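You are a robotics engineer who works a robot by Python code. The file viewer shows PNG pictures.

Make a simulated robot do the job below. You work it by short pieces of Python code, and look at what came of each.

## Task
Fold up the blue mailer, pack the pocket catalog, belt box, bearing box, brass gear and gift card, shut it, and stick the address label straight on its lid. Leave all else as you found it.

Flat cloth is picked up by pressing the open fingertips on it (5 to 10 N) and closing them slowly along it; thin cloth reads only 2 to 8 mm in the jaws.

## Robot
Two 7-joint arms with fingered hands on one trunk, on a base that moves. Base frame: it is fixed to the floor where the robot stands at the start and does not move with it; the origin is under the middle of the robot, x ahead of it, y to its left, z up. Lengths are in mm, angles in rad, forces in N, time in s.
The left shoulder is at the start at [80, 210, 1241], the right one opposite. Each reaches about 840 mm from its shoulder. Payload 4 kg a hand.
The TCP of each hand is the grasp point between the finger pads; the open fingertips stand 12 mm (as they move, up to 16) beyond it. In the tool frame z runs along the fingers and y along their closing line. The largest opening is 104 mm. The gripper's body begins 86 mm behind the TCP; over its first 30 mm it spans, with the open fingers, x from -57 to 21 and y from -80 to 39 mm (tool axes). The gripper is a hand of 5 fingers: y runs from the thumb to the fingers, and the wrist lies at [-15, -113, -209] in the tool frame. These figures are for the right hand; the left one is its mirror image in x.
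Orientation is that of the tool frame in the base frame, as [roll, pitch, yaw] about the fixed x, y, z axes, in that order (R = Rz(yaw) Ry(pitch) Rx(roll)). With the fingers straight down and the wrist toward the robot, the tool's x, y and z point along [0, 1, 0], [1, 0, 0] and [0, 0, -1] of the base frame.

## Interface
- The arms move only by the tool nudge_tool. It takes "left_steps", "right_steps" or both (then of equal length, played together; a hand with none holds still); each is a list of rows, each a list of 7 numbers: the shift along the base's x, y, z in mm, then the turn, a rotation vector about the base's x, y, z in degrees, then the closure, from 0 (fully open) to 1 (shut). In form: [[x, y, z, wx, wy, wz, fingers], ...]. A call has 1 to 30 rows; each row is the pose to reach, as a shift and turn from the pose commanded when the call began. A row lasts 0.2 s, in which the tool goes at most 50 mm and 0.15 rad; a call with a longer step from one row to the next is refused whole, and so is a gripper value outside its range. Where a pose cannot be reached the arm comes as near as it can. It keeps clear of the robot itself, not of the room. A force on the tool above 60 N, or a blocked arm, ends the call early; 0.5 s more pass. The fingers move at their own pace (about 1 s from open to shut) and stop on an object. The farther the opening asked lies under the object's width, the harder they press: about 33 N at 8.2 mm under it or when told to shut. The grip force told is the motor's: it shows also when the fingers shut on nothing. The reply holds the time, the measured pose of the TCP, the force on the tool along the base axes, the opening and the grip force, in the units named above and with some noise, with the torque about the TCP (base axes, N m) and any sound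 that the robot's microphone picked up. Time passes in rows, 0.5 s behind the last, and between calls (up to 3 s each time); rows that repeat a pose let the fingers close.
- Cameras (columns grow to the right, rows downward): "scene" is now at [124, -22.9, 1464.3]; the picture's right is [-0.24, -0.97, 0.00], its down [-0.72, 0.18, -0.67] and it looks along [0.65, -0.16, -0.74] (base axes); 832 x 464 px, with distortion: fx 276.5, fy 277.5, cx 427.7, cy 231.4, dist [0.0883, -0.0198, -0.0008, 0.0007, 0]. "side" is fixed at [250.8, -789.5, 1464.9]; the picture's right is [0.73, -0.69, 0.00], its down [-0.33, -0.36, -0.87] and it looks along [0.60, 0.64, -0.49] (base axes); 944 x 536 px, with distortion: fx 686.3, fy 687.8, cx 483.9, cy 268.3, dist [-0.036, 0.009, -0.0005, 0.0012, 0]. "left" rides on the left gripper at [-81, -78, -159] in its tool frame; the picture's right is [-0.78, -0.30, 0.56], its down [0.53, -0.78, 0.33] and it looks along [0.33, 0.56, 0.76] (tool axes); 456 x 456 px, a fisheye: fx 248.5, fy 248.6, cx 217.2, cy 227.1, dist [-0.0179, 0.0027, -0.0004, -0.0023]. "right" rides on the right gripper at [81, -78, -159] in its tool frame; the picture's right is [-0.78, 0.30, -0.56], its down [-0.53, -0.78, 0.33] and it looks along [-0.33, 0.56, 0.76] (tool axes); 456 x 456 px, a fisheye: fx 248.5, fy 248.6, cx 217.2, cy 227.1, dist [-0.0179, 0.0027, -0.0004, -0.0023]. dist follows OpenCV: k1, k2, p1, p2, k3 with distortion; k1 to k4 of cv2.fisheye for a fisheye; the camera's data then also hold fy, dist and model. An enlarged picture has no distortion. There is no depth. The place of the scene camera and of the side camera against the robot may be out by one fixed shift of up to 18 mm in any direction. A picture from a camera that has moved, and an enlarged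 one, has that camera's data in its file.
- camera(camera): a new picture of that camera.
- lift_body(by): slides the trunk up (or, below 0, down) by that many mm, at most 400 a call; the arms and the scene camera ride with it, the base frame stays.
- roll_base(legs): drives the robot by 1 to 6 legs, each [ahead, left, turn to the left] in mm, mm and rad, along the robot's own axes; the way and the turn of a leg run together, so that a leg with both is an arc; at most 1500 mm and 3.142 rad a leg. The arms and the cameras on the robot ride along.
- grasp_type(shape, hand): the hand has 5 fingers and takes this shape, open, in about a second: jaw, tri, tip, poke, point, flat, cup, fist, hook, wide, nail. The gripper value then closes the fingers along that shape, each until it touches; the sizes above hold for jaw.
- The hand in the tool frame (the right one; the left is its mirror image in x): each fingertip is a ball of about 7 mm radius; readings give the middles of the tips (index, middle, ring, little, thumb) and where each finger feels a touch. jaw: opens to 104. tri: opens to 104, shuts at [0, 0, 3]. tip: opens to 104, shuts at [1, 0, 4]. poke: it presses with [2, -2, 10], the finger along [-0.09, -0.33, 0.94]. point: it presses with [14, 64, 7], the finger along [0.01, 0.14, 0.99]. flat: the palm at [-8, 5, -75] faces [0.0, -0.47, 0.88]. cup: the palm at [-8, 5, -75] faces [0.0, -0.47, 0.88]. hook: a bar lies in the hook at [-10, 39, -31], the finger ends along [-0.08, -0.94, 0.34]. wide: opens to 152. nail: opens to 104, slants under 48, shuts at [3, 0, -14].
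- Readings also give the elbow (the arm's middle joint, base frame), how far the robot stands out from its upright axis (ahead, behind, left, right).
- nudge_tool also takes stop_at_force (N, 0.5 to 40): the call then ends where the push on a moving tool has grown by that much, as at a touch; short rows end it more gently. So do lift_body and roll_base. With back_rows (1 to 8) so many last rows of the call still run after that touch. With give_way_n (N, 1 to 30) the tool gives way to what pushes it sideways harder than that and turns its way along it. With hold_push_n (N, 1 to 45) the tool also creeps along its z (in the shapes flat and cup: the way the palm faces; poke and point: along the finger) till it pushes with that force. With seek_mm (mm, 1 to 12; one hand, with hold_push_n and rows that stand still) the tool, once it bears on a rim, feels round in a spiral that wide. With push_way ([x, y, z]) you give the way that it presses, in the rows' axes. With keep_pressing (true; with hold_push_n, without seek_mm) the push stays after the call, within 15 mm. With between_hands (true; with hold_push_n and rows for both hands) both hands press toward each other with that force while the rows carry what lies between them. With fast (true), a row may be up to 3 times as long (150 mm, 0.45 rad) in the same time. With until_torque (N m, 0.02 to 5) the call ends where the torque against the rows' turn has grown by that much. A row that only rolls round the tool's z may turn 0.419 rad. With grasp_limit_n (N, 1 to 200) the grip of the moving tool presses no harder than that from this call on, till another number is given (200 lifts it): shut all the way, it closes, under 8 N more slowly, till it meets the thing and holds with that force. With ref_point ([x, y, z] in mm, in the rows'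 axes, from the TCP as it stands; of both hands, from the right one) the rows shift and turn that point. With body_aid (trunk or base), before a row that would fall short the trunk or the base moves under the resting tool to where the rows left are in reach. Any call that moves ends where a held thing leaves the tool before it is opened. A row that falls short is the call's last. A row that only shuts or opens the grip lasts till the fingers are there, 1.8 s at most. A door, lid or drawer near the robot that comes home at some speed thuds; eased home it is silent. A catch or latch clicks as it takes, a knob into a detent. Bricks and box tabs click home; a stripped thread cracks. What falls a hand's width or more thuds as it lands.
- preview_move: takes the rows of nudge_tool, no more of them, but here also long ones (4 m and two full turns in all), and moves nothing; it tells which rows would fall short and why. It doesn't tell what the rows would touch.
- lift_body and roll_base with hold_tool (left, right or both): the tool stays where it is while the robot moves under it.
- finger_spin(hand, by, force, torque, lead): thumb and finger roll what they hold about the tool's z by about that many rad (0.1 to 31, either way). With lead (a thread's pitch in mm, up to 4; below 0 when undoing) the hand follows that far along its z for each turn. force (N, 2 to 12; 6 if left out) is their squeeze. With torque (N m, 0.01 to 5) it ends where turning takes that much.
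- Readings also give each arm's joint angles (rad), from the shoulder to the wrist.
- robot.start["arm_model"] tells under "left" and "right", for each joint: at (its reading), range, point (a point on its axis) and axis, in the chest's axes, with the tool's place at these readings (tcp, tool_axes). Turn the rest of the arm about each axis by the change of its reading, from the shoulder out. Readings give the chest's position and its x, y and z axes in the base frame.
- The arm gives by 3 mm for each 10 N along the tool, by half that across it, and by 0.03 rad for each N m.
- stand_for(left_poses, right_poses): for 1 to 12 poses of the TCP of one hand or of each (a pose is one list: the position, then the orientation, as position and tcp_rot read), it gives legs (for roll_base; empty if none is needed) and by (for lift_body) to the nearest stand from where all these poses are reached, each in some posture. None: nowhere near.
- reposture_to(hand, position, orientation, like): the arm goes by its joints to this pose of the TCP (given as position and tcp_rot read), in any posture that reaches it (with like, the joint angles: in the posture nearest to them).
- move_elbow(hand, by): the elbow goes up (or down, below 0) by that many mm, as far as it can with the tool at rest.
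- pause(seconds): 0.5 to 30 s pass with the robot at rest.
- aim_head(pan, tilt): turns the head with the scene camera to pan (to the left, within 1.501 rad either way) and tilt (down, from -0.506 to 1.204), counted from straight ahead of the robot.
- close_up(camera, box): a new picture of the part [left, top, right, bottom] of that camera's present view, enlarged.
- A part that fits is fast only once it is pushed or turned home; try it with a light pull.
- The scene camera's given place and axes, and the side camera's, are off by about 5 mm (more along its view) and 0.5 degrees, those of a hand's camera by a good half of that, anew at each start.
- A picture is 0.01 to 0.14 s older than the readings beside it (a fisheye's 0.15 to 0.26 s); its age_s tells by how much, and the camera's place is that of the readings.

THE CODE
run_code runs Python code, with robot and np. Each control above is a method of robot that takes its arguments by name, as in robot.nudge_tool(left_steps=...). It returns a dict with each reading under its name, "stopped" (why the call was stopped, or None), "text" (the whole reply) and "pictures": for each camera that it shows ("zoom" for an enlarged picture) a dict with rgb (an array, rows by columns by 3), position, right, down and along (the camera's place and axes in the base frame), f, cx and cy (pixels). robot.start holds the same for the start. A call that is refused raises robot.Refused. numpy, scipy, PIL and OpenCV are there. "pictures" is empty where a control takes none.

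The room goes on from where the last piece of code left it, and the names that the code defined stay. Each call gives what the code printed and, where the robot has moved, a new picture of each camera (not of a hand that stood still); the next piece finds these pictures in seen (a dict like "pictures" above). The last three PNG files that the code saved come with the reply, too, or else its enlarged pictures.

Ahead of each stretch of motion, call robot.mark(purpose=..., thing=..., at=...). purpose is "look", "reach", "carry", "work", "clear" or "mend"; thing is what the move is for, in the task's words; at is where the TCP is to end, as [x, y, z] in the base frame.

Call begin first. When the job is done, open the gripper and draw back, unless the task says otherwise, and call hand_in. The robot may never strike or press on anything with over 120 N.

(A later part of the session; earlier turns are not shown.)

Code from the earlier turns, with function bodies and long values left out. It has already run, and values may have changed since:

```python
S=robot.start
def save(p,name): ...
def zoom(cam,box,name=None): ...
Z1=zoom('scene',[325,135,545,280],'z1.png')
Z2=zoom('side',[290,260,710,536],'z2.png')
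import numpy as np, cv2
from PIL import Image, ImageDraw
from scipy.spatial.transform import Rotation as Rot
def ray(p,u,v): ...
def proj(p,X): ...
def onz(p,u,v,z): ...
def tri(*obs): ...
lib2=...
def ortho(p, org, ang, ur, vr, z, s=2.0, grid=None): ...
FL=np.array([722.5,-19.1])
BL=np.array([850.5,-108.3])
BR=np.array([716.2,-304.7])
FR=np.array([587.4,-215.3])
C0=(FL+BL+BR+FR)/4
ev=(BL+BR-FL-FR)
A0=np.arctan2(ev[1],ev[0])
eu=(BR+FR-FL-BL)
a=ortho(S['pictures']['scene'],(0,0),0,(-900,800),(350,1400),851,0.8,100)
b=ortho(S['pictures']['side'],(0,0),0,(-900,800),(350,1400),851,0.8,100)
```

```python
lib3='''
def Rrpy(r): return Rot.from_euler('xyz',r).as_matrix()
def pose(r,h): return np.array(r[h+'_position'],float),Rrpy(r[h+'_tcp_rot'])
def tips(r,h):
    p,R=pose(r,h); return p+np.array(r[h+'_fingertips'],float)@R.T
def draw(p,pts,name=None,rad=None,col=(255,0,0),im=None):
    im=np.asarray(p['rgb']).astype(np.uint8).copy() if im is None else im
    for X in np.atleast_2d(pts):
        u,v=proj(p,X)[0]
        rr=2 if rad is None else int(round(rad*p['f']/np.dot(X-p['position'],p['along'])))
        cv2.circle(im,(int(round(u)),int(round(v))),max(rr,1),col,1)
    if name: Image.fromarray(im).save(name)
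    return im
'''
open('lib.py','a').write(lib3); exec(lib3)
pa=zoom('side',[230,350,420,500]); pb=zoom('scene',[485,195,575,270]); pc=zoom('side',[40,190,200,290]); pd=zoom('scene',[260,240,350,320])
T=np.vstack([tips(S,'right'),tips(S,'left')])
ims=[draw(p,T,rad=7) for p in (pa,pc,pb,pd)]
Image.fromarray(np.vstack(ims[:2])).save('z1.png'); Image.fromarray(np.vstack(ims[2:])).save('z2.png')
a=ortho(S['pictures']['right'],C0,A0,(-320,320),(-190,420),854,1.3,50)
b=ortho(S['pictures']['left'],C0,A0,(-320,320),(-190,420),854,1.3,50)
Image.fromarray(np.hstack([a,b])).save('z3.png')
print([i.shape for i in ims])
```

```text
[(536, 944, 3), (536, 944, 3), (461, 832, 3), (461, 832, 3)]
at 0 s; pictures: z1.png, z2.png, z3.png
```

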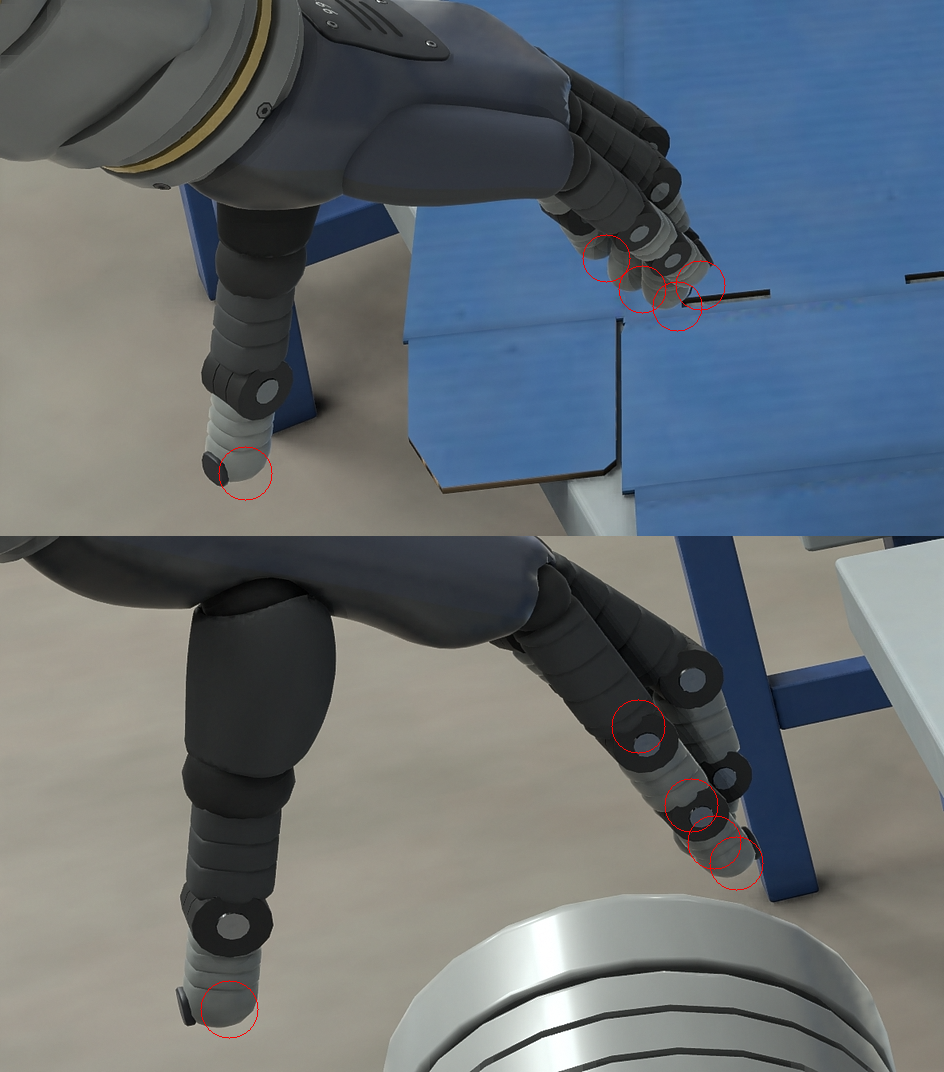

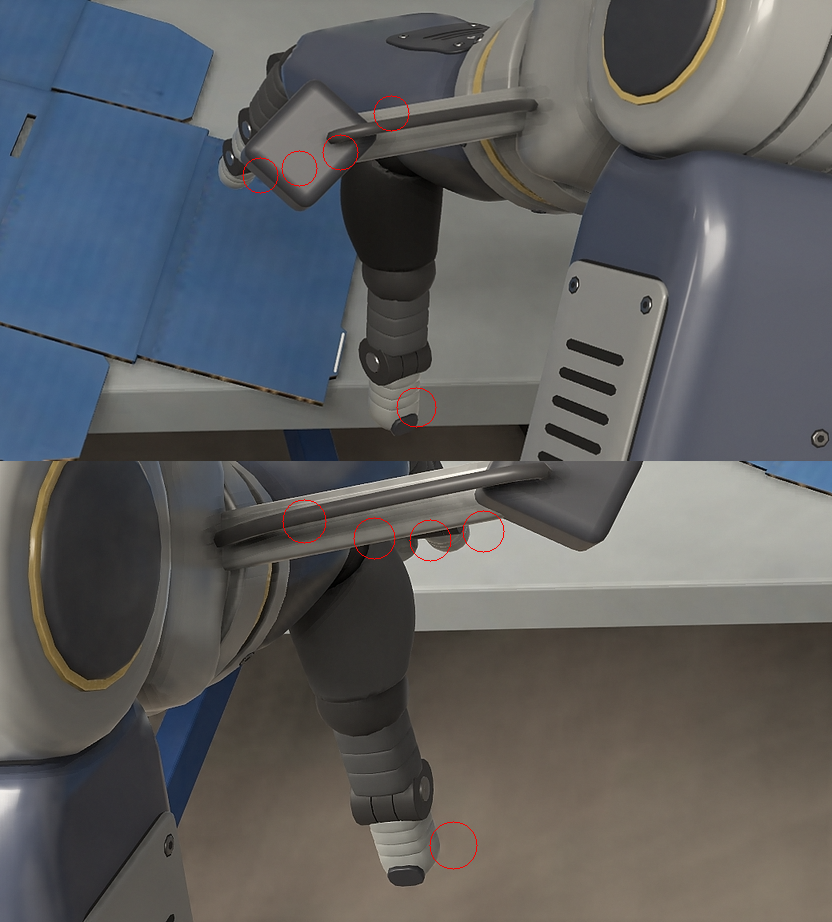

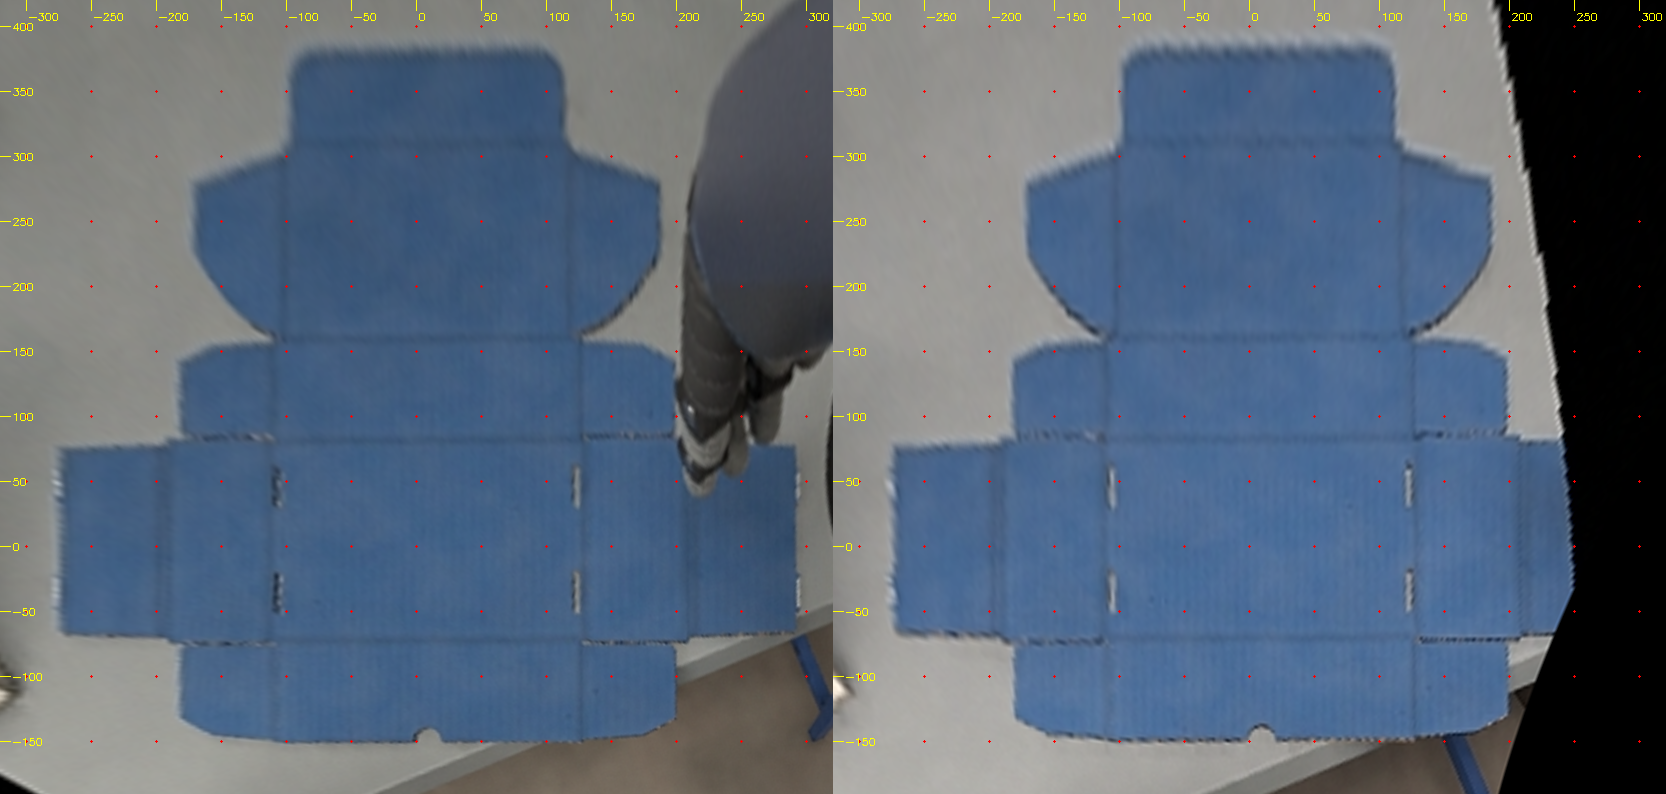

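```python
SHIFT=np.array([-0.6,-10.5,0.])
def fix(p,cam):
    q=dict(p)
    if cam in('scene','side'): q['position']=np.array(p['position'],float)+SHIFT
    return q
def zoom(cam,box,name=None):
    r=robot.close_up(camera=cam,box=[float(b) for b in box]); p=fix(r['pictures']['zoom'],cam)
    if name: save(p,name)
    return p
def cam(c,name=None):
    p=fix(robot.camera(camera=c)['pictures'][c],c)
    if name: save(p,name)
    return p
def handview(p,r,h,x0,s=3):
    P,R=pose(r,h)
    ys=np.arange(-200,110,1/s); zs=np.arange(-290,40,1/s); Y,Z=np.meshgrid(ys,zs)
    X=P+x0*R[:,0]+Y[...,None]*R[:,1]+Z[...,None]*R[:,2]
    px=proj(p,X.reshape(-1,3)).reshape(Y.shape+(2,)).astype(np.float32)
    im=cv2.remap(np.asarray(p['rgb']).astype(np.uint8),px[...,0],px[...,1],cv2.INTER_CUBIC)
    for y in range(-200,110,20):
        cv2.putText(im,str(y),(int((y+200)*s),12),0,0.35,(255,255,0),1)
        for z in range(-280,40,20): cv2.circle(im,(int((y+200)*s),int((z+290)*s)),1,(255,0,0),-1)
    for z in range(-280,40,20): cv2.putText(im,str(z),(0,int((z+290)*s)),0,0.35,(255,255,0),1)
    return im
p=zoom('side',[0,90,230,310]); Image.fromarray(handview(p,S,'left',-4)).save('z1.png')
p=zoom('side',[60,230,440,510]); Image.fromarray(handview(p,S,'right',-15)).save('z2.png')
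sc=fix(S['pictures']['scene'],'scene'); sd=fix(S['pictures']['side'],'side')
for n,uv in {'edge L corner':(73,270),'edge':(380,262),'edge R corner':(622,253),'back R':(541,124)}.items(): print(n,onz(sc,*uv,851.5))
for n,uv in {'skirt':(597,345),'skirt2':(612,372),'leg foot':(525,345),'base front':(440,440),'base front2':(385,457)}.items(): print(n,onz(sc,*uv,0),onz(sc,*uv,300))
print('card top right',tri((sc,287,107),(sd,400,113)),'top left',tri((sc,91,120),(sd,280,72)),'bot right',tri((sc,316,215),(sd,345,273)))
```

```text
edge L corner [741.6 716.2 851.5]
edge [582.  -12.5 851.5]
edge R corner [ 459.3 -653.4  851.5]
back R [1156.  -798.1  851.5]
skirt [ 451.6 -994.7    0. ] [ 384.4 -797.7  300. ]
skirt2 [ 329.2 -981.3    0. ] [ 287.1 -787.1  300. ]
leg foot [ 527.8 -644.7    0. ] [ 445.  -519.4  300. ]
base front [ 263.6 -119.8    0. ] [ 234.9 -102.1  300. ]
base front2 [266.5 108.2   0. ] [237.2  79.2 300. ]
card top right (array([ 946. ,  152.1, 1119. ]), [0.4, 0.4]) top left (array([ 941.4,  567.3, 1121. ]), [0.2, 0.2]) bot right (array([805.4, 156.1, 853.3]), [0.1, 0.1])
at 0 s; pictures: z1.png, z2.png
```

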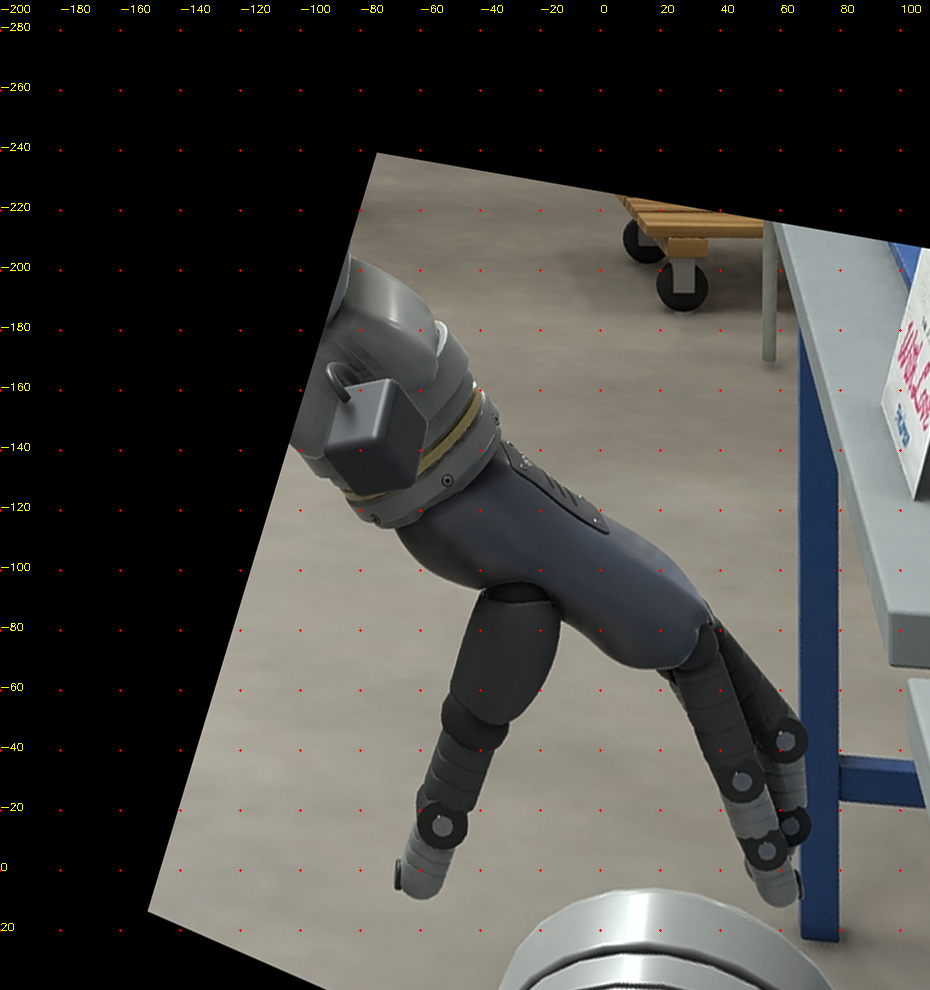

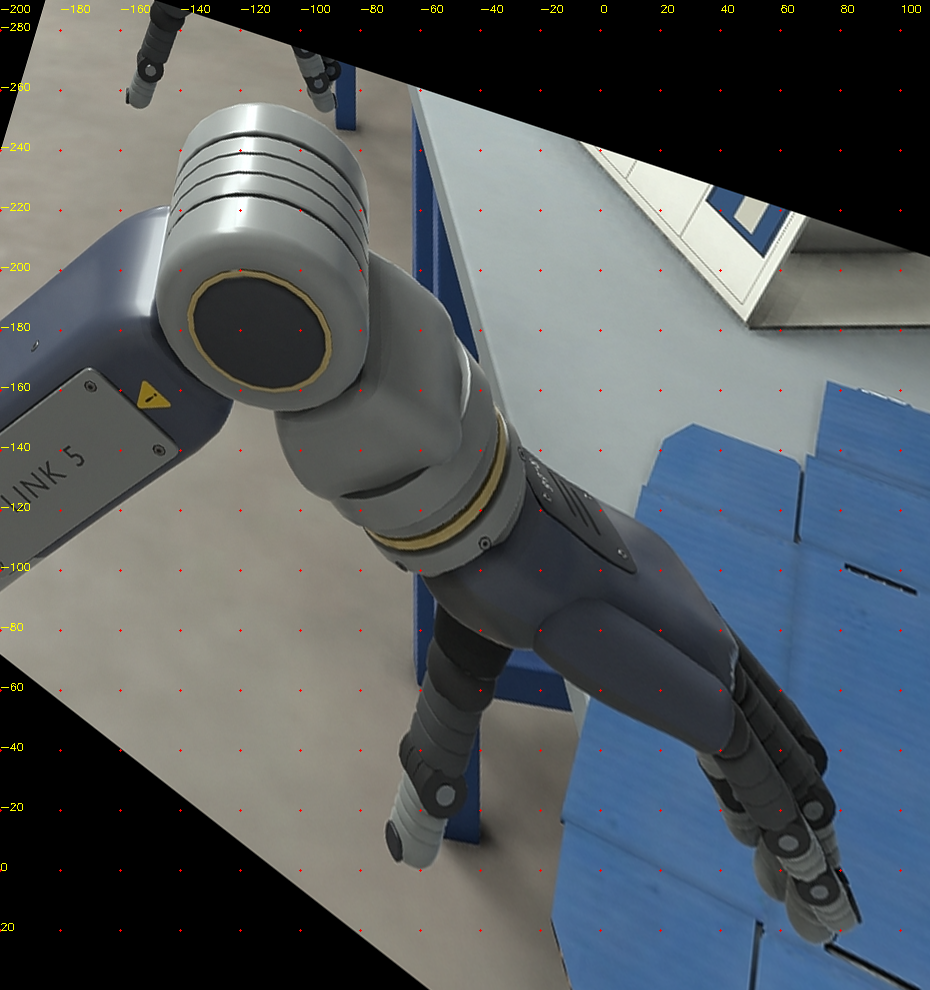

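```python
lib4='''
from scipy.optimize import least_squares
from scipy.spatial.transform import Slerp
AM=robot.start['arm_model']
def rv(axis,a): 
    axis=np.array(axis,float); return Rot.from_rotvec(axis/np.linalg.norm(axis)*a).as_matrix()
def fk(h,q):
    m=AM[h]; R=np.eye(3); t=np.zeros(3); P=[];AX=[]
    for i in range(7):
        p=np.array(m['point'][i]); a=np.array(m['axis'][i])
        P.append(R@p+t); AX.append(R@a)
        Ri=rv(a,q[i]-m['at'][i]); t=R@(p-Ri@p)+t; R=R@Ri
    return R@np.array(m['tcp'])+t, R@np.array(m['tool_axes']).T, np.array(P), np.array(AX)
def ik(h,p,R,chest,q0=None,w=0.02):
    cp,cR=chest; pl=cR.T@(np.array(p)-cp); Rl=cR.T@R
    rg=np.array(AM[h]['range']); q0=np.clip(np.array(AM[h]['at'] if q0 is None else q0),rg[:,0]+1e-3,rg[:,1]-1e-3)
    mid=rg.mean(1); half=(rg[:,1]-rg[:,0])/2
    def f(q):
        a,B,_,_=fk(h,q)
        return np.r_[(a-pl)/10,Rot.from_matrix(B@Rl.T).as_rotvec()*20,w*(q-q0)*3,w*8*((q-mid)/half)**5]
    s=least_squares(f,q0,bounds=(rg[:,0],rg[:,1]),max_nfev=60)
    a,B,P,_=fk(h,s.x)
    return s.x,np.linalg.norm(a-pl),np.degrees(np.linalg.norm(Rot.from_matrix(B@Rl.T).as_rotvec())),(cR@P.T).T+cp
def Rz(a): return rv([0,0,1],a)
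class Fr:
    # frame: u right, v ahead (heading a), w up
    def __init__(s,c,a,z=851.5):
        s.o=np.array([c[0],c[1],z],float); s.a=a
        s.M=np.array([[np.sin(a),np.cos(a),0],[-np.cos(a),np.sin(a),0],[0,0,1.]])
    def P(s,*x): return np.array(x[0] if len(x)==1 else x,float)@s.M.T+s.o
    def D(s,*x): return np.array(x[0] if len(x)==1 else x,float)@s.M.T
    def inv(s,X): return (np.array(X,float)-s.o)@s.M
    def R(s,yaw=0,pitch=0,roll=0):
        # yaw to the left; pitch: fingers swing ahead; roll about the heading: + swings the fingers to the left
        R0=np.array([[0,1,0],[1,0,0],[0,0,-1.]]).T
        return Rz(s.a+np.radians(yaw))@rv([1,0,0],np.radians(roll))@rv([0,1,0],-np.radians(pitch))@R0
'''
open('lib.py','a').write(lib4); exec(lib4)
AT=np.radians(-11.65); TB=Fr((459.3,-653.4),AT)
B0=Fr((718.5,-172.4),np.radians(-34.7))
print(TB.inv(B0.o))
def chest_at(F,u,v,z=1240.6,dyaw=0): 
    p=F.P(u,v+5,0); p[2]=z; return p,Rz(F.a+dyaw)
B1=Fr(TB.P(-480,100,0),AT)
tests=[('right',B0.P(160,0,12),B0.R(0)),('left',B0.P(-160,0,12),B0.R(0)),('right',B1.P(160,0,12),B1.R(20)),('left',B1.P(-160,0,12),B1.R(-20)),
('right',B1.P(40,-140,0),B1.R(30,20)),('right',B1.P(40,-140,0),B1.R(0,0)),('right',B1.P(40,-30,60),B1.R(20,0)),
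('right',B1.P(270,0,5),B1.R(90,15)),('right',B1.P(115,0,150),B1.R(90,15)),('right',B1.P(115,0,20),B1.R(90,0)),
('right',B1.P(90,320,5),B1.R(90,15)),('right',B1.P(50,360,5),B1.R(0,-10)),('right',B1.P(160,240,5),B1.R(90,15)),('right',B1.P(120,60,55),B1.R(60,80,90)),('right',B1.P(120,130,55),B1.R(60,60,90))]
for D,z in[(330,1240),(400,1240),(330,1340),(400,1340)]:
    ch=chest_at(TB,-480,-D,z); print('D',D,z)
    for h,p,R in tests:
        q,e,ea,P=ik(h,p,R,ch); print('  ',h,B1.inv(p).round(),np.round(q,2).tolist(),round(e,1),round(ea,1),'elbow',B1.inv(P[3]).round())
```

```text
[-523.4  156.7    0. ]
D 330 1240
   right [104.  -6.  12.] [-0.36, 0.06, -0.18, 1.9, -0.5, -1.55, 0.85] 0.0 0.0 elbow [ 213. -347.   88.]
   left [-191.  119.   12.] [-0.03, 0.39, 0.18, 1.52, 0.26, -1.35, -0.54] 0.0 0.0 elbow [-204. -252.  104.]
   right [160.  -0.  12.] [-0.03, -0.01, 0.04, 1.97, 0.22, -1.35, -0.34] 0.0 0.0 elbow [ 209. -372.   89.]
   left [-160.    0.   12.] [-0.18, -0.02, 0.18, 1.97, 0.22, -1.35, -0.34] 0.0 0.0 elbow [-211. -372.   89.]
   right [  40. -140.    0.] [-0.2, -0.76, -0.25, 2.16, 0.06, -0.43, -0.28] 0.0 0.0 elbow [ 258. -563.  185.]
   right [  40. -140.    0.] [-0.3, -0.35, -0.56, 2.13, -0.64, -1.37, 0.78] 0.0 0.0 elbow [ 255. -456.  112.]
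   right [ 40. -30.  60.] [-0.32, 0.08, -0.19, 2.07, -0.08, -1.51, 0.14] 0.0 0.0 elbow [ 211. -341.   88.]
   right [270.   0.   5.] [1.09, 0.68, -0.97, 1.18, 1.45, -1.77, -1.68] 0.0 0.0 elbow [ 377. -279.  149.]
   right [115.   0. 150.] [0.79, 0.73, -0.86, 1.66, 1.5, -1.7, -1.0] 0.0 0.0 elbow [ 357. -224.  158.]
   right [115.   0.  20.] [0.6, 0.46, -0.74, 1.57, 0.96, -1.72, -1.22] 0.0 0.0 elbow [ 288. -256.  114.]
   right [ 90. 320.   5.] [0.04, 1.24, 0.47, 0.03, 0.46, -1.15, -1.89] 52.0 16.2 elbow [211. -70. 274.]
   right [ 50. 360.   5.] [-0.22, 1.28, -0.05, 0.03, -0.1, -0.69, 0.32] 38.0 9.3 elbow [148. -73. 283.]
   right [160. 240.   5.] [0.18, 1.22, 0.47, 0.03, 0.43, -1.4, -1.96] 20.9 7.0 elbow [249. -75. 269.]
   right [120.  60.  55.] [0.33, -0.12, -0.03, 1.45, 1.77, -0.9, -0.32] 0.0 0.0 elbow [ 192. -401.   94.]
   right [120. 130.  55.] [-0.07, 0.42, 0.67, 0.93, 1.35, -1.41, -0.3] 0.0 0.0 elbow [ 189. -241.  109.]
D 400 1240
   right [104.  -6.  12.] [-0.4, 0.26, -0.03, 1.68, -0.45, -1.48, 0.77] 0.0 0.0 elbow [ 188. -363.   94.]
   left [-191.  119.   12.] [-0.02, 0.61, 0.17, 1.21, 0.24, -1.26, -0.56] 0.0 0.0 elbow [-205. -263.  131.]
   right [160.  -0.  12.] [-0.05, 0.22, 0.07, 1.73, 0.21, -1.34, -0.36] 0.0 0.0 elbow [ 206. -373.   92.]
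   left [-160.    0.   12.] [-0.13, 0.22, 0.16, 1.73, 0.2, -1.35, -0.37] 0.0 0.0 elbow [-201. -373.   92.]
   right [  40. -140.    0.] [-0.12, -0.48, -0.22, 2.06, 0.2, -0.63, -0.37] 0.0 0.0 elbow [ 232. -572.  132.]
   right [  40. -140.    0.] [-0.33, -0.12, -0.39, 2.01, -0.45, -1.4, 0.67] 0.0 0.0 elbow [ 234. -465.   93.]
   right [ 40. -30.  60.] [-0.31, 0.28, -0.09, 1.84, -0.01, -1.48, 0.05] 0.0 0.0 elbow [ 192. -356.   95.]
   right [270.   0.   5.] [0.74, 0.8, -0.63, 0.84, 1.31, -1.78, -1.78] 0.0 0.0 elbow [ 356. -275.  168.]
   right [115.   0. 150.] [0.57, 0.85, -0.68, 1.35, 1.45, -1.71, -1.12] 0.0 0.0 elbow [ 335. -243.  179.]
   right [115.   0.  20.] [0.35, 0.63, -0.5, 1.26, 0.94, -1.68, -1.31] 0.0 0.0 elbow [ 275. -267.  137.]
   right [ 90. 320.   5.] [0.02, 1.25, 0.46, 0.03, 0.49, -0.99, -1.9] 86.9 24.9 elbow [ 205. -139.  277.]
   right [ 50. 360.   5.] [-0.2, 1.27, -0.1, 0.03, -0.07, -0.55, 0.33] 82.0 17.1 elbow [ 155. -142.  281.]
   right [160. 240.   5.] [0.15, 1.24, 0.46, 0.03, 0.45, -1.24, -1.95] 49.9 16.1 elbow [ 241. -141.  275.]
   right [120.  60.  55.] [-0.1, 0.11, 0.37, 1.24, 1.73, -0.86, -0.3] 0.0 0.0 elbow [ 201. -405.   89.]
   right [120. 130.  55.] [0.02, 0.72, 0.86, 0.52, 1.06, -1.4, -0.46] 0.0 0.0 elbow [ 198. -228.  156.]
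D 330 1340
   right [104.  -6.  12.] [-0.28, -0.04, -0.24, 1.64, -0.54, -1.23, 1.01] 0.0 0.0 elbow [ 223. -375.  190.]
   left [-191.  119.   12.] [-0.04, 0.31, 0.2, 1.28, 0.31, -1.05, -0.65] 0.0 0.0 elbow [-203. -275.  197.]
   right [160.  -0.  12.] [-0.01, -0.11, 0.02, 1.71, 0.26, -1.0, -0.43] 0.0 0.0 elbow [ 210. -401.  193.]
   left [-160.    0.   12.] [-0.2, -0.12, 0.19, 1.71, 0.26, -0.99, -0.4] 0.0 0.0 elbow [-218. -401.  193.]
   right [  40. -140.    0.] [-0.26, -0.66, -0.19, 1.79, 0.24, -0.16, -0.39] 0.0 0.0 elbow [ 264. -540.  264.]
   right [  40. -140.    0.] [-0.25, -0.42, -0.5, 1.83, -0.69, -1.01, 0.9] 0.0 0.0 elbow [ 253. -479.  222.]
   right [ 40. -30.  60.] [-0.24, -0.09, -0.23, 1.85, -0.1, -1.12, 0.14] 0.0 0.0 elbow [ 225. -390.  192.]
   right [270.   0.   5.] [0.79, 0.53, -0.47, 0.86, 1.05, -1.77, -2.01] 0.0 0.0 elbow [ 313. -257.  222.]
   right [115.   0. 150.] [0.7, 0.46, -0.7, 1.53, 1.23, -1.73, -1.3] 0.0 0.0 elbow [ 296. -264.  213.]
   right [115.   0.  20.] [0.16, 0.28, -0.14, 1.33, 0.69, -1.62, -1.56] 0.0 0.0 elbow [ 223. -284.  195.]
   right [ 90. 320.   5.] [0.02, 1.09, 0.48, 0.03, 0.5, -0.97, -2.02] 74.0 20.7 elbow [205. -89. 336.]
   right [ 50. 360.   5.] [-0.22, 1.12, -0.1, 0.03, -0.12, -0.49, 0.39] 64.8 12.3 elbow [154. -93. 340.]
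   right [160. 240.   5.] [0.16, 1.07, 0.47, 0.03, 0.45, -1.2, -2.09] 39.3 12.4 elbow [242. -95. 329.]
   right [120.  60.  55.] [0.13, -0.01, 0.16, 0.99, 2.01, -1.0, -0.72] 0.0 0.0 elbow [ 204. -368.  189.]
   right [120. 130.  55.] [0.16, 0.62, 0.93, 0.25, 1.0, -1.43, -0.78] 0.0 0.0 elbow [ 221. -181.  239.]
D 400 1340
   right [104.  -6.  12.] [-0.33, 0.17, -0.11, 1.44, -0.49, -1.19, 0.93] 0.0 0.0 elbow [ 201. -387.  190.]
   left [-191.  119.   12.] [-0.01, 0.55, 0.18, 0.95, 0.29, -0.96, -0.68] 0.0 0.0 elbow [-206. -277.  223.]
   right [160.  -0.  12.] [-0.05, 0.12, 0.07, 1.49, 0.25, -1.01, -0.44] 0.0 0.0 elbow [ 207. -400.  189.]
   left [-160.    0.   12.] [-0.14, 0.12, 0.17, 1.49, 0.24, -1.02, -0.45] 0.0 0.0 elbow [-205. -400.  189.]
   right [  40. -140.    0.] [-0.22, -0.45, -0.14, 1.71, 0.39, -0.31, -0.52] 0.0 0.0 elbow [ 245. -561.  227.]
   right [  40. -140.    0.] [-0.26, -0.21, -0.4, 1.73, -0.52, -1.05, 0.79] 0.0 0.0 elbow [ 238. -492.  199.]
   right [ 40. -30.  60.] [-0.28, 0.13, -0.12, 1.64, -0.02, -1.13, 0.06] 0.0 0.0 elbow [ 206. -398.  189.]
   right [270.   0.   5.] [0.47, 0.79, 0.04, 0.42, 0.74, -1.7, -2.15] 0.0 0.0 elbow [ 298. -239.  264.]
   right [115.   0. 150.] [0.44, 0.64, -0.47, 1.22, 1.2, -1.7, -1.39] 0.0 0.0 elbow [ 288. -273.  237.]
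   right [115.   0.  20.] [0.09, 0.52, -0.08, 1.01, 0.69, -1.56, -1.61] 0.0 0.0 elbow [ 223. -285.  219.]
   right [ 90. 320.   5.] [-0.0, 1.11, 0.47, 0.03, 0.53, -0.84, -2.02] 112.4 28.3 elbow [ 200. -156.  341.]
   right [ 50. 360.   5.] [-0.2, 1.13, -0.15, 0.03, -0.09, -0.39, 0.41] 113.9 18.5 elbow [ 160. -160.  343.]
   right [160. 240.   5.] [0.13, 1.1, 0.46, 0.03, 0.47, -1.06, -2.07] 70.4 20.6 elbow [ 234. -160.  336.]
   right [120.  60.  55.] [-0.41, 0.35, 1.16, 0.75, 1.5, -1.16, -0.71] 0.0 0.0 elbow [ 155. -338.  204.]
   right [120. 130.  55.] [0.24, 0.78, 0.97, 0.03, 0.89, -1.22, -0.81] 15.6 5.2 elbow [ 242. -217.  267.]
at 0 s; pictures: none, as the robot has not moved
```

```python
lib5='''
LAST=globals().get('LAST',robot.start); GR=globals().get('GR',{'left':0.,'right':0.})
def show(r,F=None,hands=('left','right')):
    F=F or BX
    print('t',r['t'],'stopped:',r['stopped'])
    for h in hands:
        p,R=pose(r,h)
        print(' ',h,'tcp',F.inv(p).round(1),'F',(np.array(r[h+'_wrist_force'])@F.M).round(1),'T',np.round(np.array(r[h+'_ft_torque'])@F.M,2).tolist(),'gap',r[h+'_finger_gap'],'grip',r[h+'_grip_force'],'q',np.round(r[h+'_joint angles'],2).tolist())
    known=('t:','left_position','right_position','left_tcp','right_tcp','left_wrist','right_wrist','left_ft','right_ft','left_finger_gap','right_finger_gap','left_grip','right_grip','left_shape','right_shape','left_fingertips','right_fingertips','left_joint','right_joint','left_elbow','right_elbow','trunk travel','robot x','stands out','chest ','head pan')
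    for l in r['text'].split('\\n'):
        if l.strip() and not l.startswith(known): print('   |',l)
def upd(r):
    global LAST
    if 'left_position' in r: LAST=r
    return r
def cur(h): return pose(LAST,h)
def mkrows(paths,v=38,w=0.125,ease=True,counts=None):
    # paths: {hand:[(p,R,g),...]} equal numbers of waypoints; None keeps the last value
    hs=list(paths); K=len(paths[hs[0]]); W={}
    for h in hs:
        p,R=cur(h); L=[(p,R,GR[h])]
        for a in paths[h]:
            a=tuple(a)+(None,)*(3-len(a))
            L.append((L[-1][0] if a[0] is None else np.array(a[0],float),L[-1][1] if a[1] is None else a[1],L[-1][2] if a[2] is None else a[2]))
        W[h]=L
    vs=v if np.ndim(v) else [v]*K
    dur=[]
    for k in range(K):
        d=0.02
        for h in hs:
            a,b=W[h][k],W[h][k+1]
            d=max(d,np.linalg.norm(b[0]-a[0])/vs[k],np.linalg.norm(Rot.from_matrix(b[1]@a[1].T).as_rotvec())/w,abs(b[2]-a[2])/0.2)
        dur.append(d)
    if counts: dur=[max(d,c) if c else d for d,c in zip(dur,counts)]
    T=np.r_[0,np.cumsum(dur)]
    if ease and T[-1]>2.5:
        n=int(np.ceil(T[-1]+1.0)); sp=np.ones(n); sp[0]=0.5; sp[-1]=0.5; ts=np.cumsum(sp)/sp.sum()*T[-1]
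    else:
        n=max(1,int(np.ceil(T[-1]-1e-6))); ts=np.arange(1,n+1)/n*T[-1]
    out={h:[] for h in hs}
    for t in ts:
        k=min(np.searchsorted(T,t-1e-9)-1,K-1); k=max(k,0); s=(t-T[k])/dur[k]
        for h in hs:
            a,b=W[h][k],W[h][k+1]
            R=Rot.from_rotvec(Rot.from_matrix(b[1]@a[1].T).as_rotvec()*s).as_matrix()@a[1]
            out[h].append((a[0]+(b[0]-a[0])*s,R,a[2]+(b[2]-a[2])*s))
    return out
def torows(L,p0,R0):
    return [[*map(float,p-p0),*map(float,np.degrees(Rot.from_matrix(R@R0.T).as_rotvec())),float(np.clip(g,0,1))] for p,R,g in L]
def go(left=None,right=None,v=38,w=0.125,ease=True,counts=None,hold=0,preview=False,quiet=False,**kw):
    paths={h:x for h,x in(('left',left),('right',right)) if x is not None}
    out=mkrows(paths,v,w,ease,counts)
    for h in out: out[h]+= [out[h][-1]]*hold
    n=len(next(iter(out.values()))); ref={h:cur(h) for h in out}
    if preview:
        idx=np.unique(np.linspace(0,n-1,min(n,30)).round().astype(int))
        r=robot.preview_move(**{h+'_steps':torows([out[h][i] for i in idx],*ref[h]) for h in out}); print(n,'rows:',r['text']); return out
    for i in range(0,n,30):
        r=upd(robot.nudge_tool(**{h+'_steps':torows(out[h][i:i+30],*ref[h]) for h in out},**kw))
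        for h in out:
            last=out[h][min(i+29,n-1)]; GR[h]=last[2]; ref[h]=last[:2]
        if r['stopped']: break
    if not quiet: show(r)
    return r
def mark(purpose,thing,at): robot.mark(purpose=purpose,thing=thing,at=[float(round(a,1)) for a in at])
def chest(r=None):
    r=r or LAST; return np.array(r['chest position'],float),np.array(r['chest axes'],float).T
def leg_to(P,a):
    x,y,th=LAST['robot x, y, heading']; d=np.array([P[0]-x,P[1]-y]); dth=a-th
    return d,th,dth
'''
open('lib.py','a').write(lib5); exec(lib5)
BX=B0
tgt=TB.P(-465,-345,0); print(tgt)
d,th,dth=leg_to(tgt,AT)
# an arc: the way is given along the robot's own axes, which turn on the way
c,s=np.cos(th+dth/2),np.sin(th+dth/2); k=(dth/2)/np.sin(dth/2)
leg=[float(k*(c*d[0]+s*d[1])),float(k*(-s*d[0]+c*d[1])),float(dth)]; print(leg)
mark('reach','blue mailer',B0.P(200,0,14))
r=upd(robot.roll_base(legs=[leg])); show(r); print(r['robot x, y, heading'],r['chest position'],r['stands out'])
```

```text
[ 215.3 -128.3  851.5]
[230.10906557456047, -111.37562243923252, -0.2043308578573394]
t 2.4 stopped: None
  left tcp [-25.9 -68.8 182.5] F [ 0.6 -0.1 -0.4] T [-0.01, 0.0, 0.0] gap 103.7 grip 0.1 q [-0.34, 0.53, 0.02, 2.12, -0.22, -2.01, 0.16]
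  right tcp [354.8 126.1 131.5] F [-0.2  0.8 -0.4] T [0.01, 0.03, -0.01] gap 103.3 grip 0.0 q [0.19, 0.46, 0.26, 1.94, 0.16, -1.8, -0.38]
[222.6, -130.4, -0.203] [224.1, -133.8, 1240.5] [549.0, 270.0, 291.0, 377.0]
at 2 s; pictures: scene, right, left, side
```

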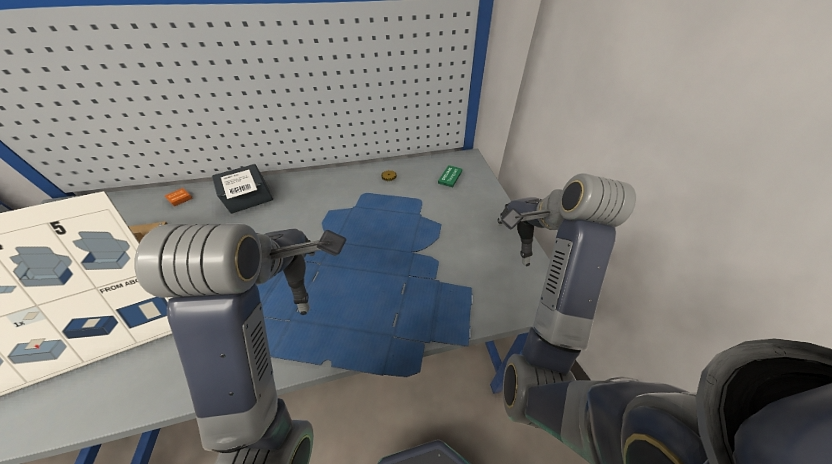

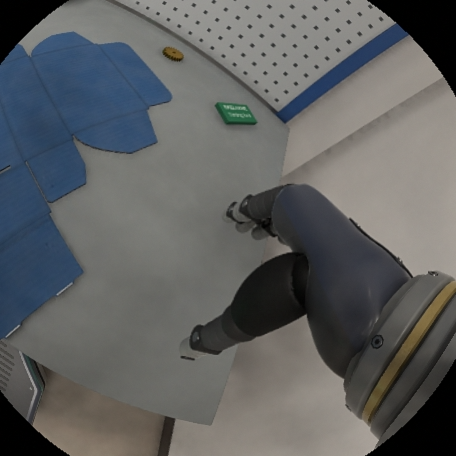

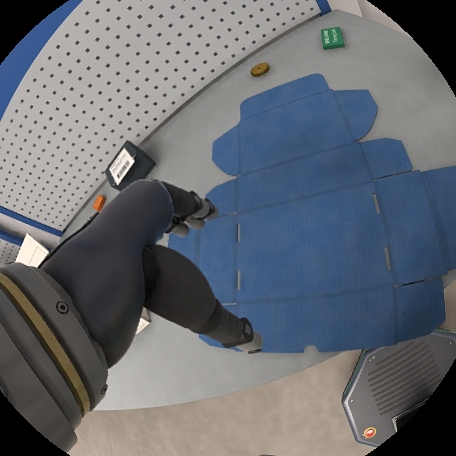

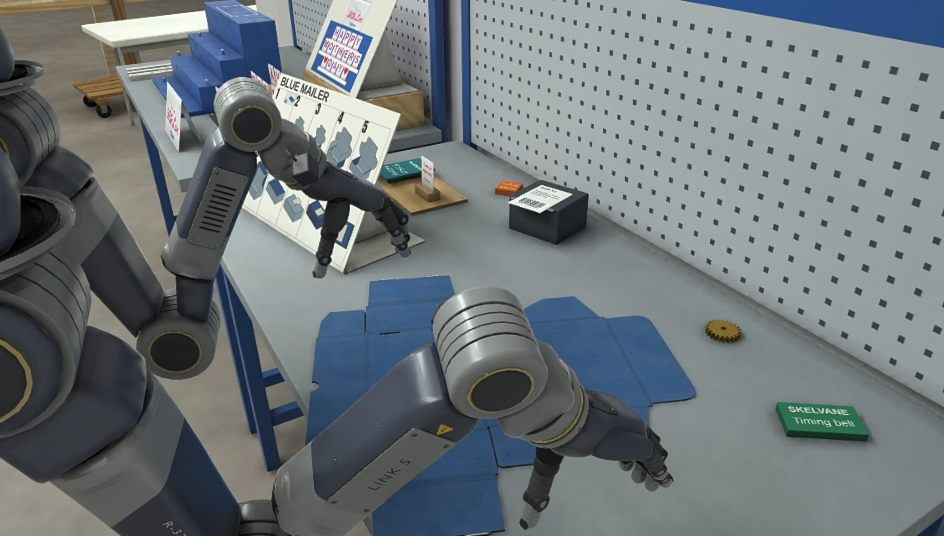

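```python
LH=(-62,25); RH=(235,5)
Lp=[(B0.P(*LH,26),B0.R(-40),0.55)]; Rp=[(B0.P(*RH,26),B0.R(30),0.55)]
go(Lp,Rp,preview=True)
mark('reach','blue mailer',B0.P(*RH,14))
r=go(Lp,Rp)
print(B0.inv(tips(r,'left')),B0.inv(tips(r,'right')))
```

```text
10 rows: every row is in reach
left fingertips at the last pose, as now bent (base frame): [[782.0, -192.0, 875.0], [799.0, -189.0, 874.0], [816.0, -185.0, 878.0], [829.0, -178.0, 897.0], [757.0, -78.0, 876.0]]
right fingertips at the last pose, as now bent (base frame): [[646.0, -366.0, 875.0], [646.0, -383.0, 874.0], [644.0, -400.0, 878.0], [641.0, -414.0, 897.0], [529.0, -362.0, 876.0]]
t 4.9 stopped: None
  left tcp [-61.8  23.   26. ] F [-0.1  0.4 -0.1] T [0.0, -0.02, 0.02] gap 41.2 grip 0.0 q [-0.04, 0.56, 0.08, 1.33, 0.53, -1.58, -1.05]
  right tcp [234.4   3.2  25. ] F [-0.7 -0.5 -0.1] T [-0.01, 0.01, -0.02] gap 41.3 grip 0.0 q [-0.14, -0.1, 0.02, 2.1, 0.0, -1.35, -0.0]
   | left joints allow a turn about the tool's z of: [1.745, -3.665]
   | right joints allow a turn about the tool's z of: [1.396, -4.014]
[[-41.9  38.1  23.1]
 [-52.2  52.   23.1]
 [-62.5  64.6  26.1]
 [-73.2  75.2  37.8]
 [-75.5   4.9  24.5]] [[216.1  22.1  21.7]
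 [228.9  33.8  22.6]
 [242.   43.5  25.2]
 [254.8  53.6  37.4]
 [245.9 -18.4  23. ]]
at 5 s; pictures: scene, right, left, side
```

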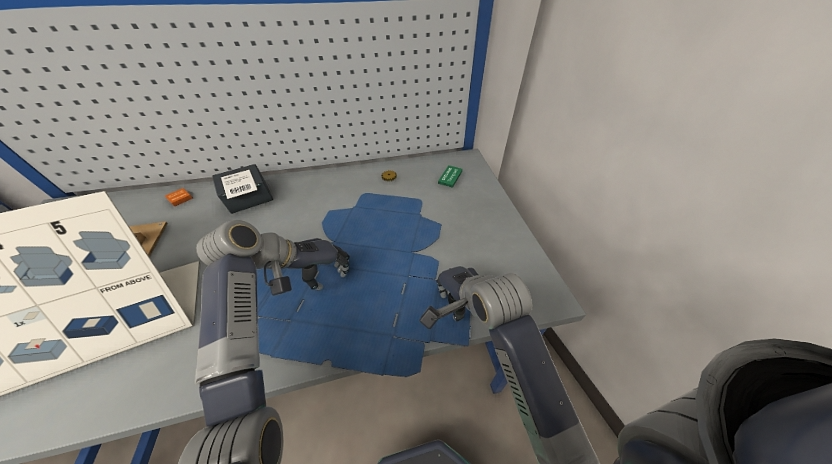

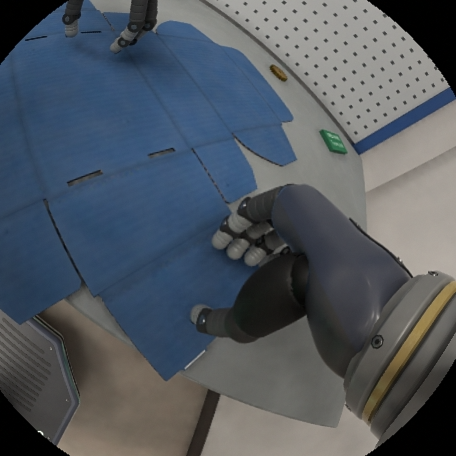

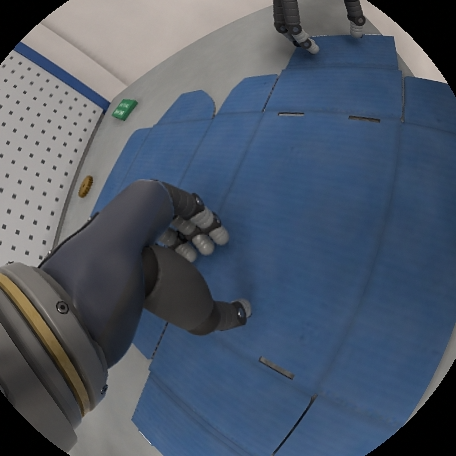

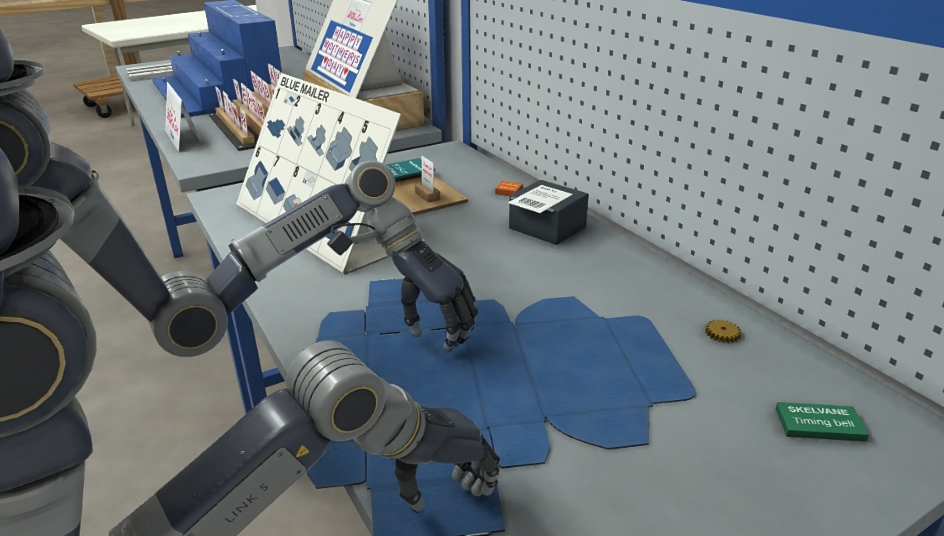

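```python
pl,Rl=cur('left'); pr,Rr=cur('right')
r=go([(pl+[0,0,-20],)],[(pr+[0,0,-19],)],v=4,ease=False,stop_at_force=6)
print(B0.inv(tips(r,'left')),B0.inv(tips(r,'right')))
```

```text
t 6.5 stopped: stopped in row 5 (left hand): the force on the tool changed by as much as was asked; the commanded pose now lies on the row's line, as far along as the tool got
  left tcp [-61.8  25.3  13.6] F [-0.9  0.2  2.1] T [0.01, -0.02, 0.01] gap 46.8 grip 0.1 q [-0.04, 0.55, 0.08, 1.3, 0.54, -1.55, -1.07]
  right tcp [233.7   5.6  13.1] F [0.3 0.2 1.3] T [0.03, 0.04, -0.01] gap 45.3 grip 0.1 q [-0.14, -0.11, 0.02, 2.06, 0.01, -1.3, -0.01]
   | left_touch: [[-10.0, 32.3, 11.7], -, -, -, [-3.4, -35.6, 11.9]]
   | right_touch: [[8.8, 31.8, 12.0], -, -, -, -]
   | left joints allow a turn about the tool's z of: [1.571, -3.665]
   | right joints allow a turn about the tool's z of: [1.396, -4.014]
   | stopped in row 5 (left hand): the force on the tool changed by as much as was asked; the commanded pose now lies on the row's line, as far along as the tool got
[[-38.1  45.1   9.1]
 [-50.2  56.2  10.2]
 [-62.5  66.9  13.6]
 [-73.2  77.5  25.3]
 [-82.7   0.7  10.8]] [[213.6  28.3   9.5]
 [228.5  38.    9.4]
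 [241.3  45.9  13.3]
 [254.1  56.   25.5]
 [249.2 -20.5   9.5]]
at 6 s; pictures: scene, right, left, side
```

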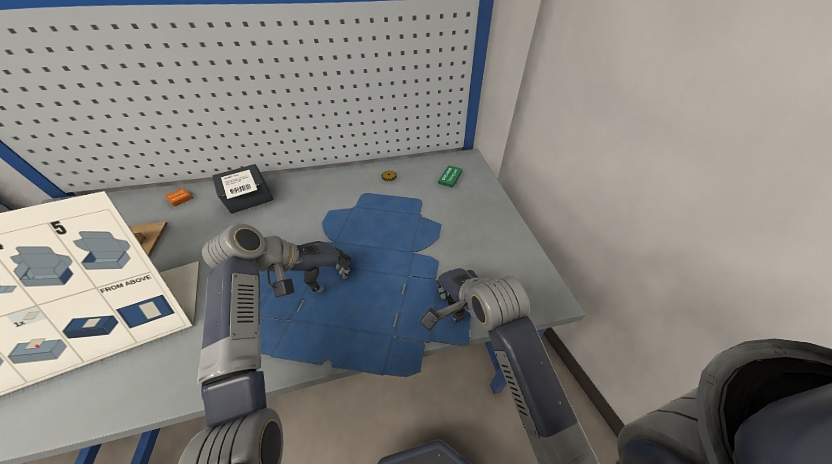

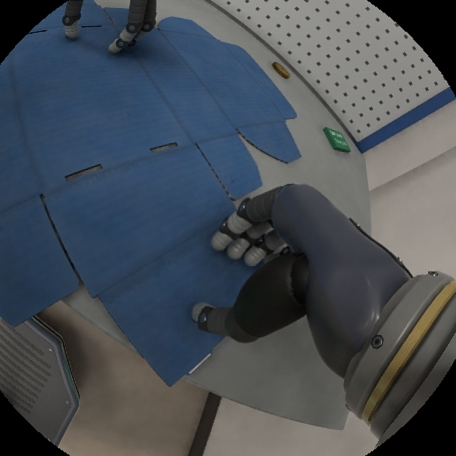

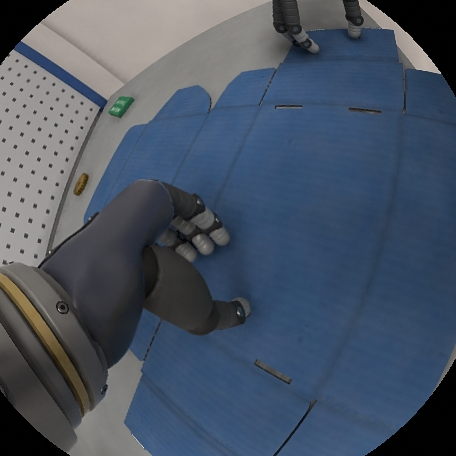

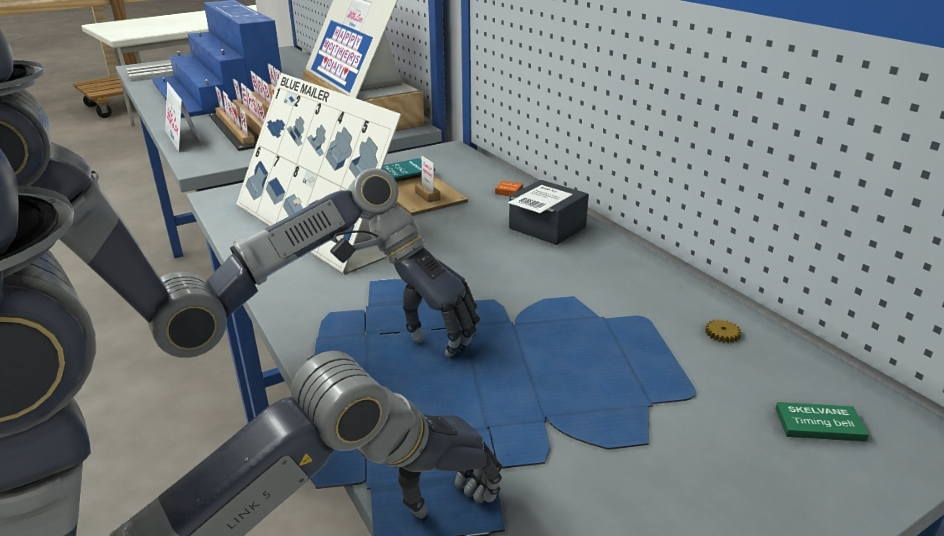

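```python
ZT=850.5
TB=Fr((459.3,-653.4),AT,ZT); B0=Fr((718.5,-172.4),np.radians(-34.7),ZT)
B1=Fr(TB.P(-462,98,0),AT,ZT)
def carry(h,Fa,Fb,n,dz=0):
    p,R=cur(h); l=Fa.inv(p); out=[]
    for s in np.arange(0,n+1)/n:
        F=Fr(Fa.o+(Fb.o-Fa.o)*s,Fa.a+(Fb.a-Fa.a)*s,ZT)
        out.append((F.P(l)+[0,0,dz],Rz(F.a-Fa.a)@R))
    return out
Lp=carry('left',B0,B1,4,-1.5); Rp=carry('right',B0,B1,4,-1.5)
mark('work','blue mailer',Rp[-1][0])
r=go(Lp,Rp,v=14,counts=[2,0,0,0,0],hold_push_n=8)
BX=B1; show(r)
```

```text
t 9.0 stopped: None
  left tcp [  9.3 -32.   13.5] F [-3.1  0.9  8.4] T [-0.07, 0.01, -0.04] gap 46.9 grip 0.0 q [-0.23, 0.2, 0.04, 1.76, 0.29, -1.38, -0.47]
  right tcp [291.1  64.8   9.6] F [-1.  -1.4  4.2] T [0.02, 0.04, -0.04] gap 47.0 grip 0.0 q [0.09, 0.12, 0.27, 1.84, 0.46, -1.52, -0.81]
   | left_touch: [[-10.6, 32.2, 11.8], -, -, -, [-5.1, -34.4, 11.3]]
   | right_touch: [-, [-9.7, 28.8, 11.5], -, -, [5.4, -34.9, 11.9]]
   | left joints allow a turn about the tool's z of: [3.142, -3.665]
   | right joints allow a turn about the tool's z of: [4.189, -3.142]
t 9.0 stopped: None
  left tcp [-65.4  25.6  14.5] F [-2.6  2.   8.4] T [-0.06, 0.04, -0.04] gap 46.9 grip 0.0 q [-0.23, 0.2, 0.04, 1.76, 0.29, -1.38, -0.47]
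  right tcp [231.8   4.4  10.6] F [-1.4 -0.9  4.2] T [0.04, 0.03, -0.04] gap 47.0 grip 0.0 q [0.09, 0.12, 0.27, 1.84, 0.46, -1.52, -0.81]
   | left_touch: [[-10.6, 32.2, 11.8], -, -, -, [-5.1, -34.4, 11.3]]
   | right_touch: [-, [-9.7, 28.8, 11.5], -, -, [5.4, -34.9, 11.9]]
   | left joints allow a turn about the tool's z of: [3.142, -3.665]
   | right joints allow a turn about the tool's z of: [4.189, -3.142]
at 9 s; pictures: scene, right, left, side
```

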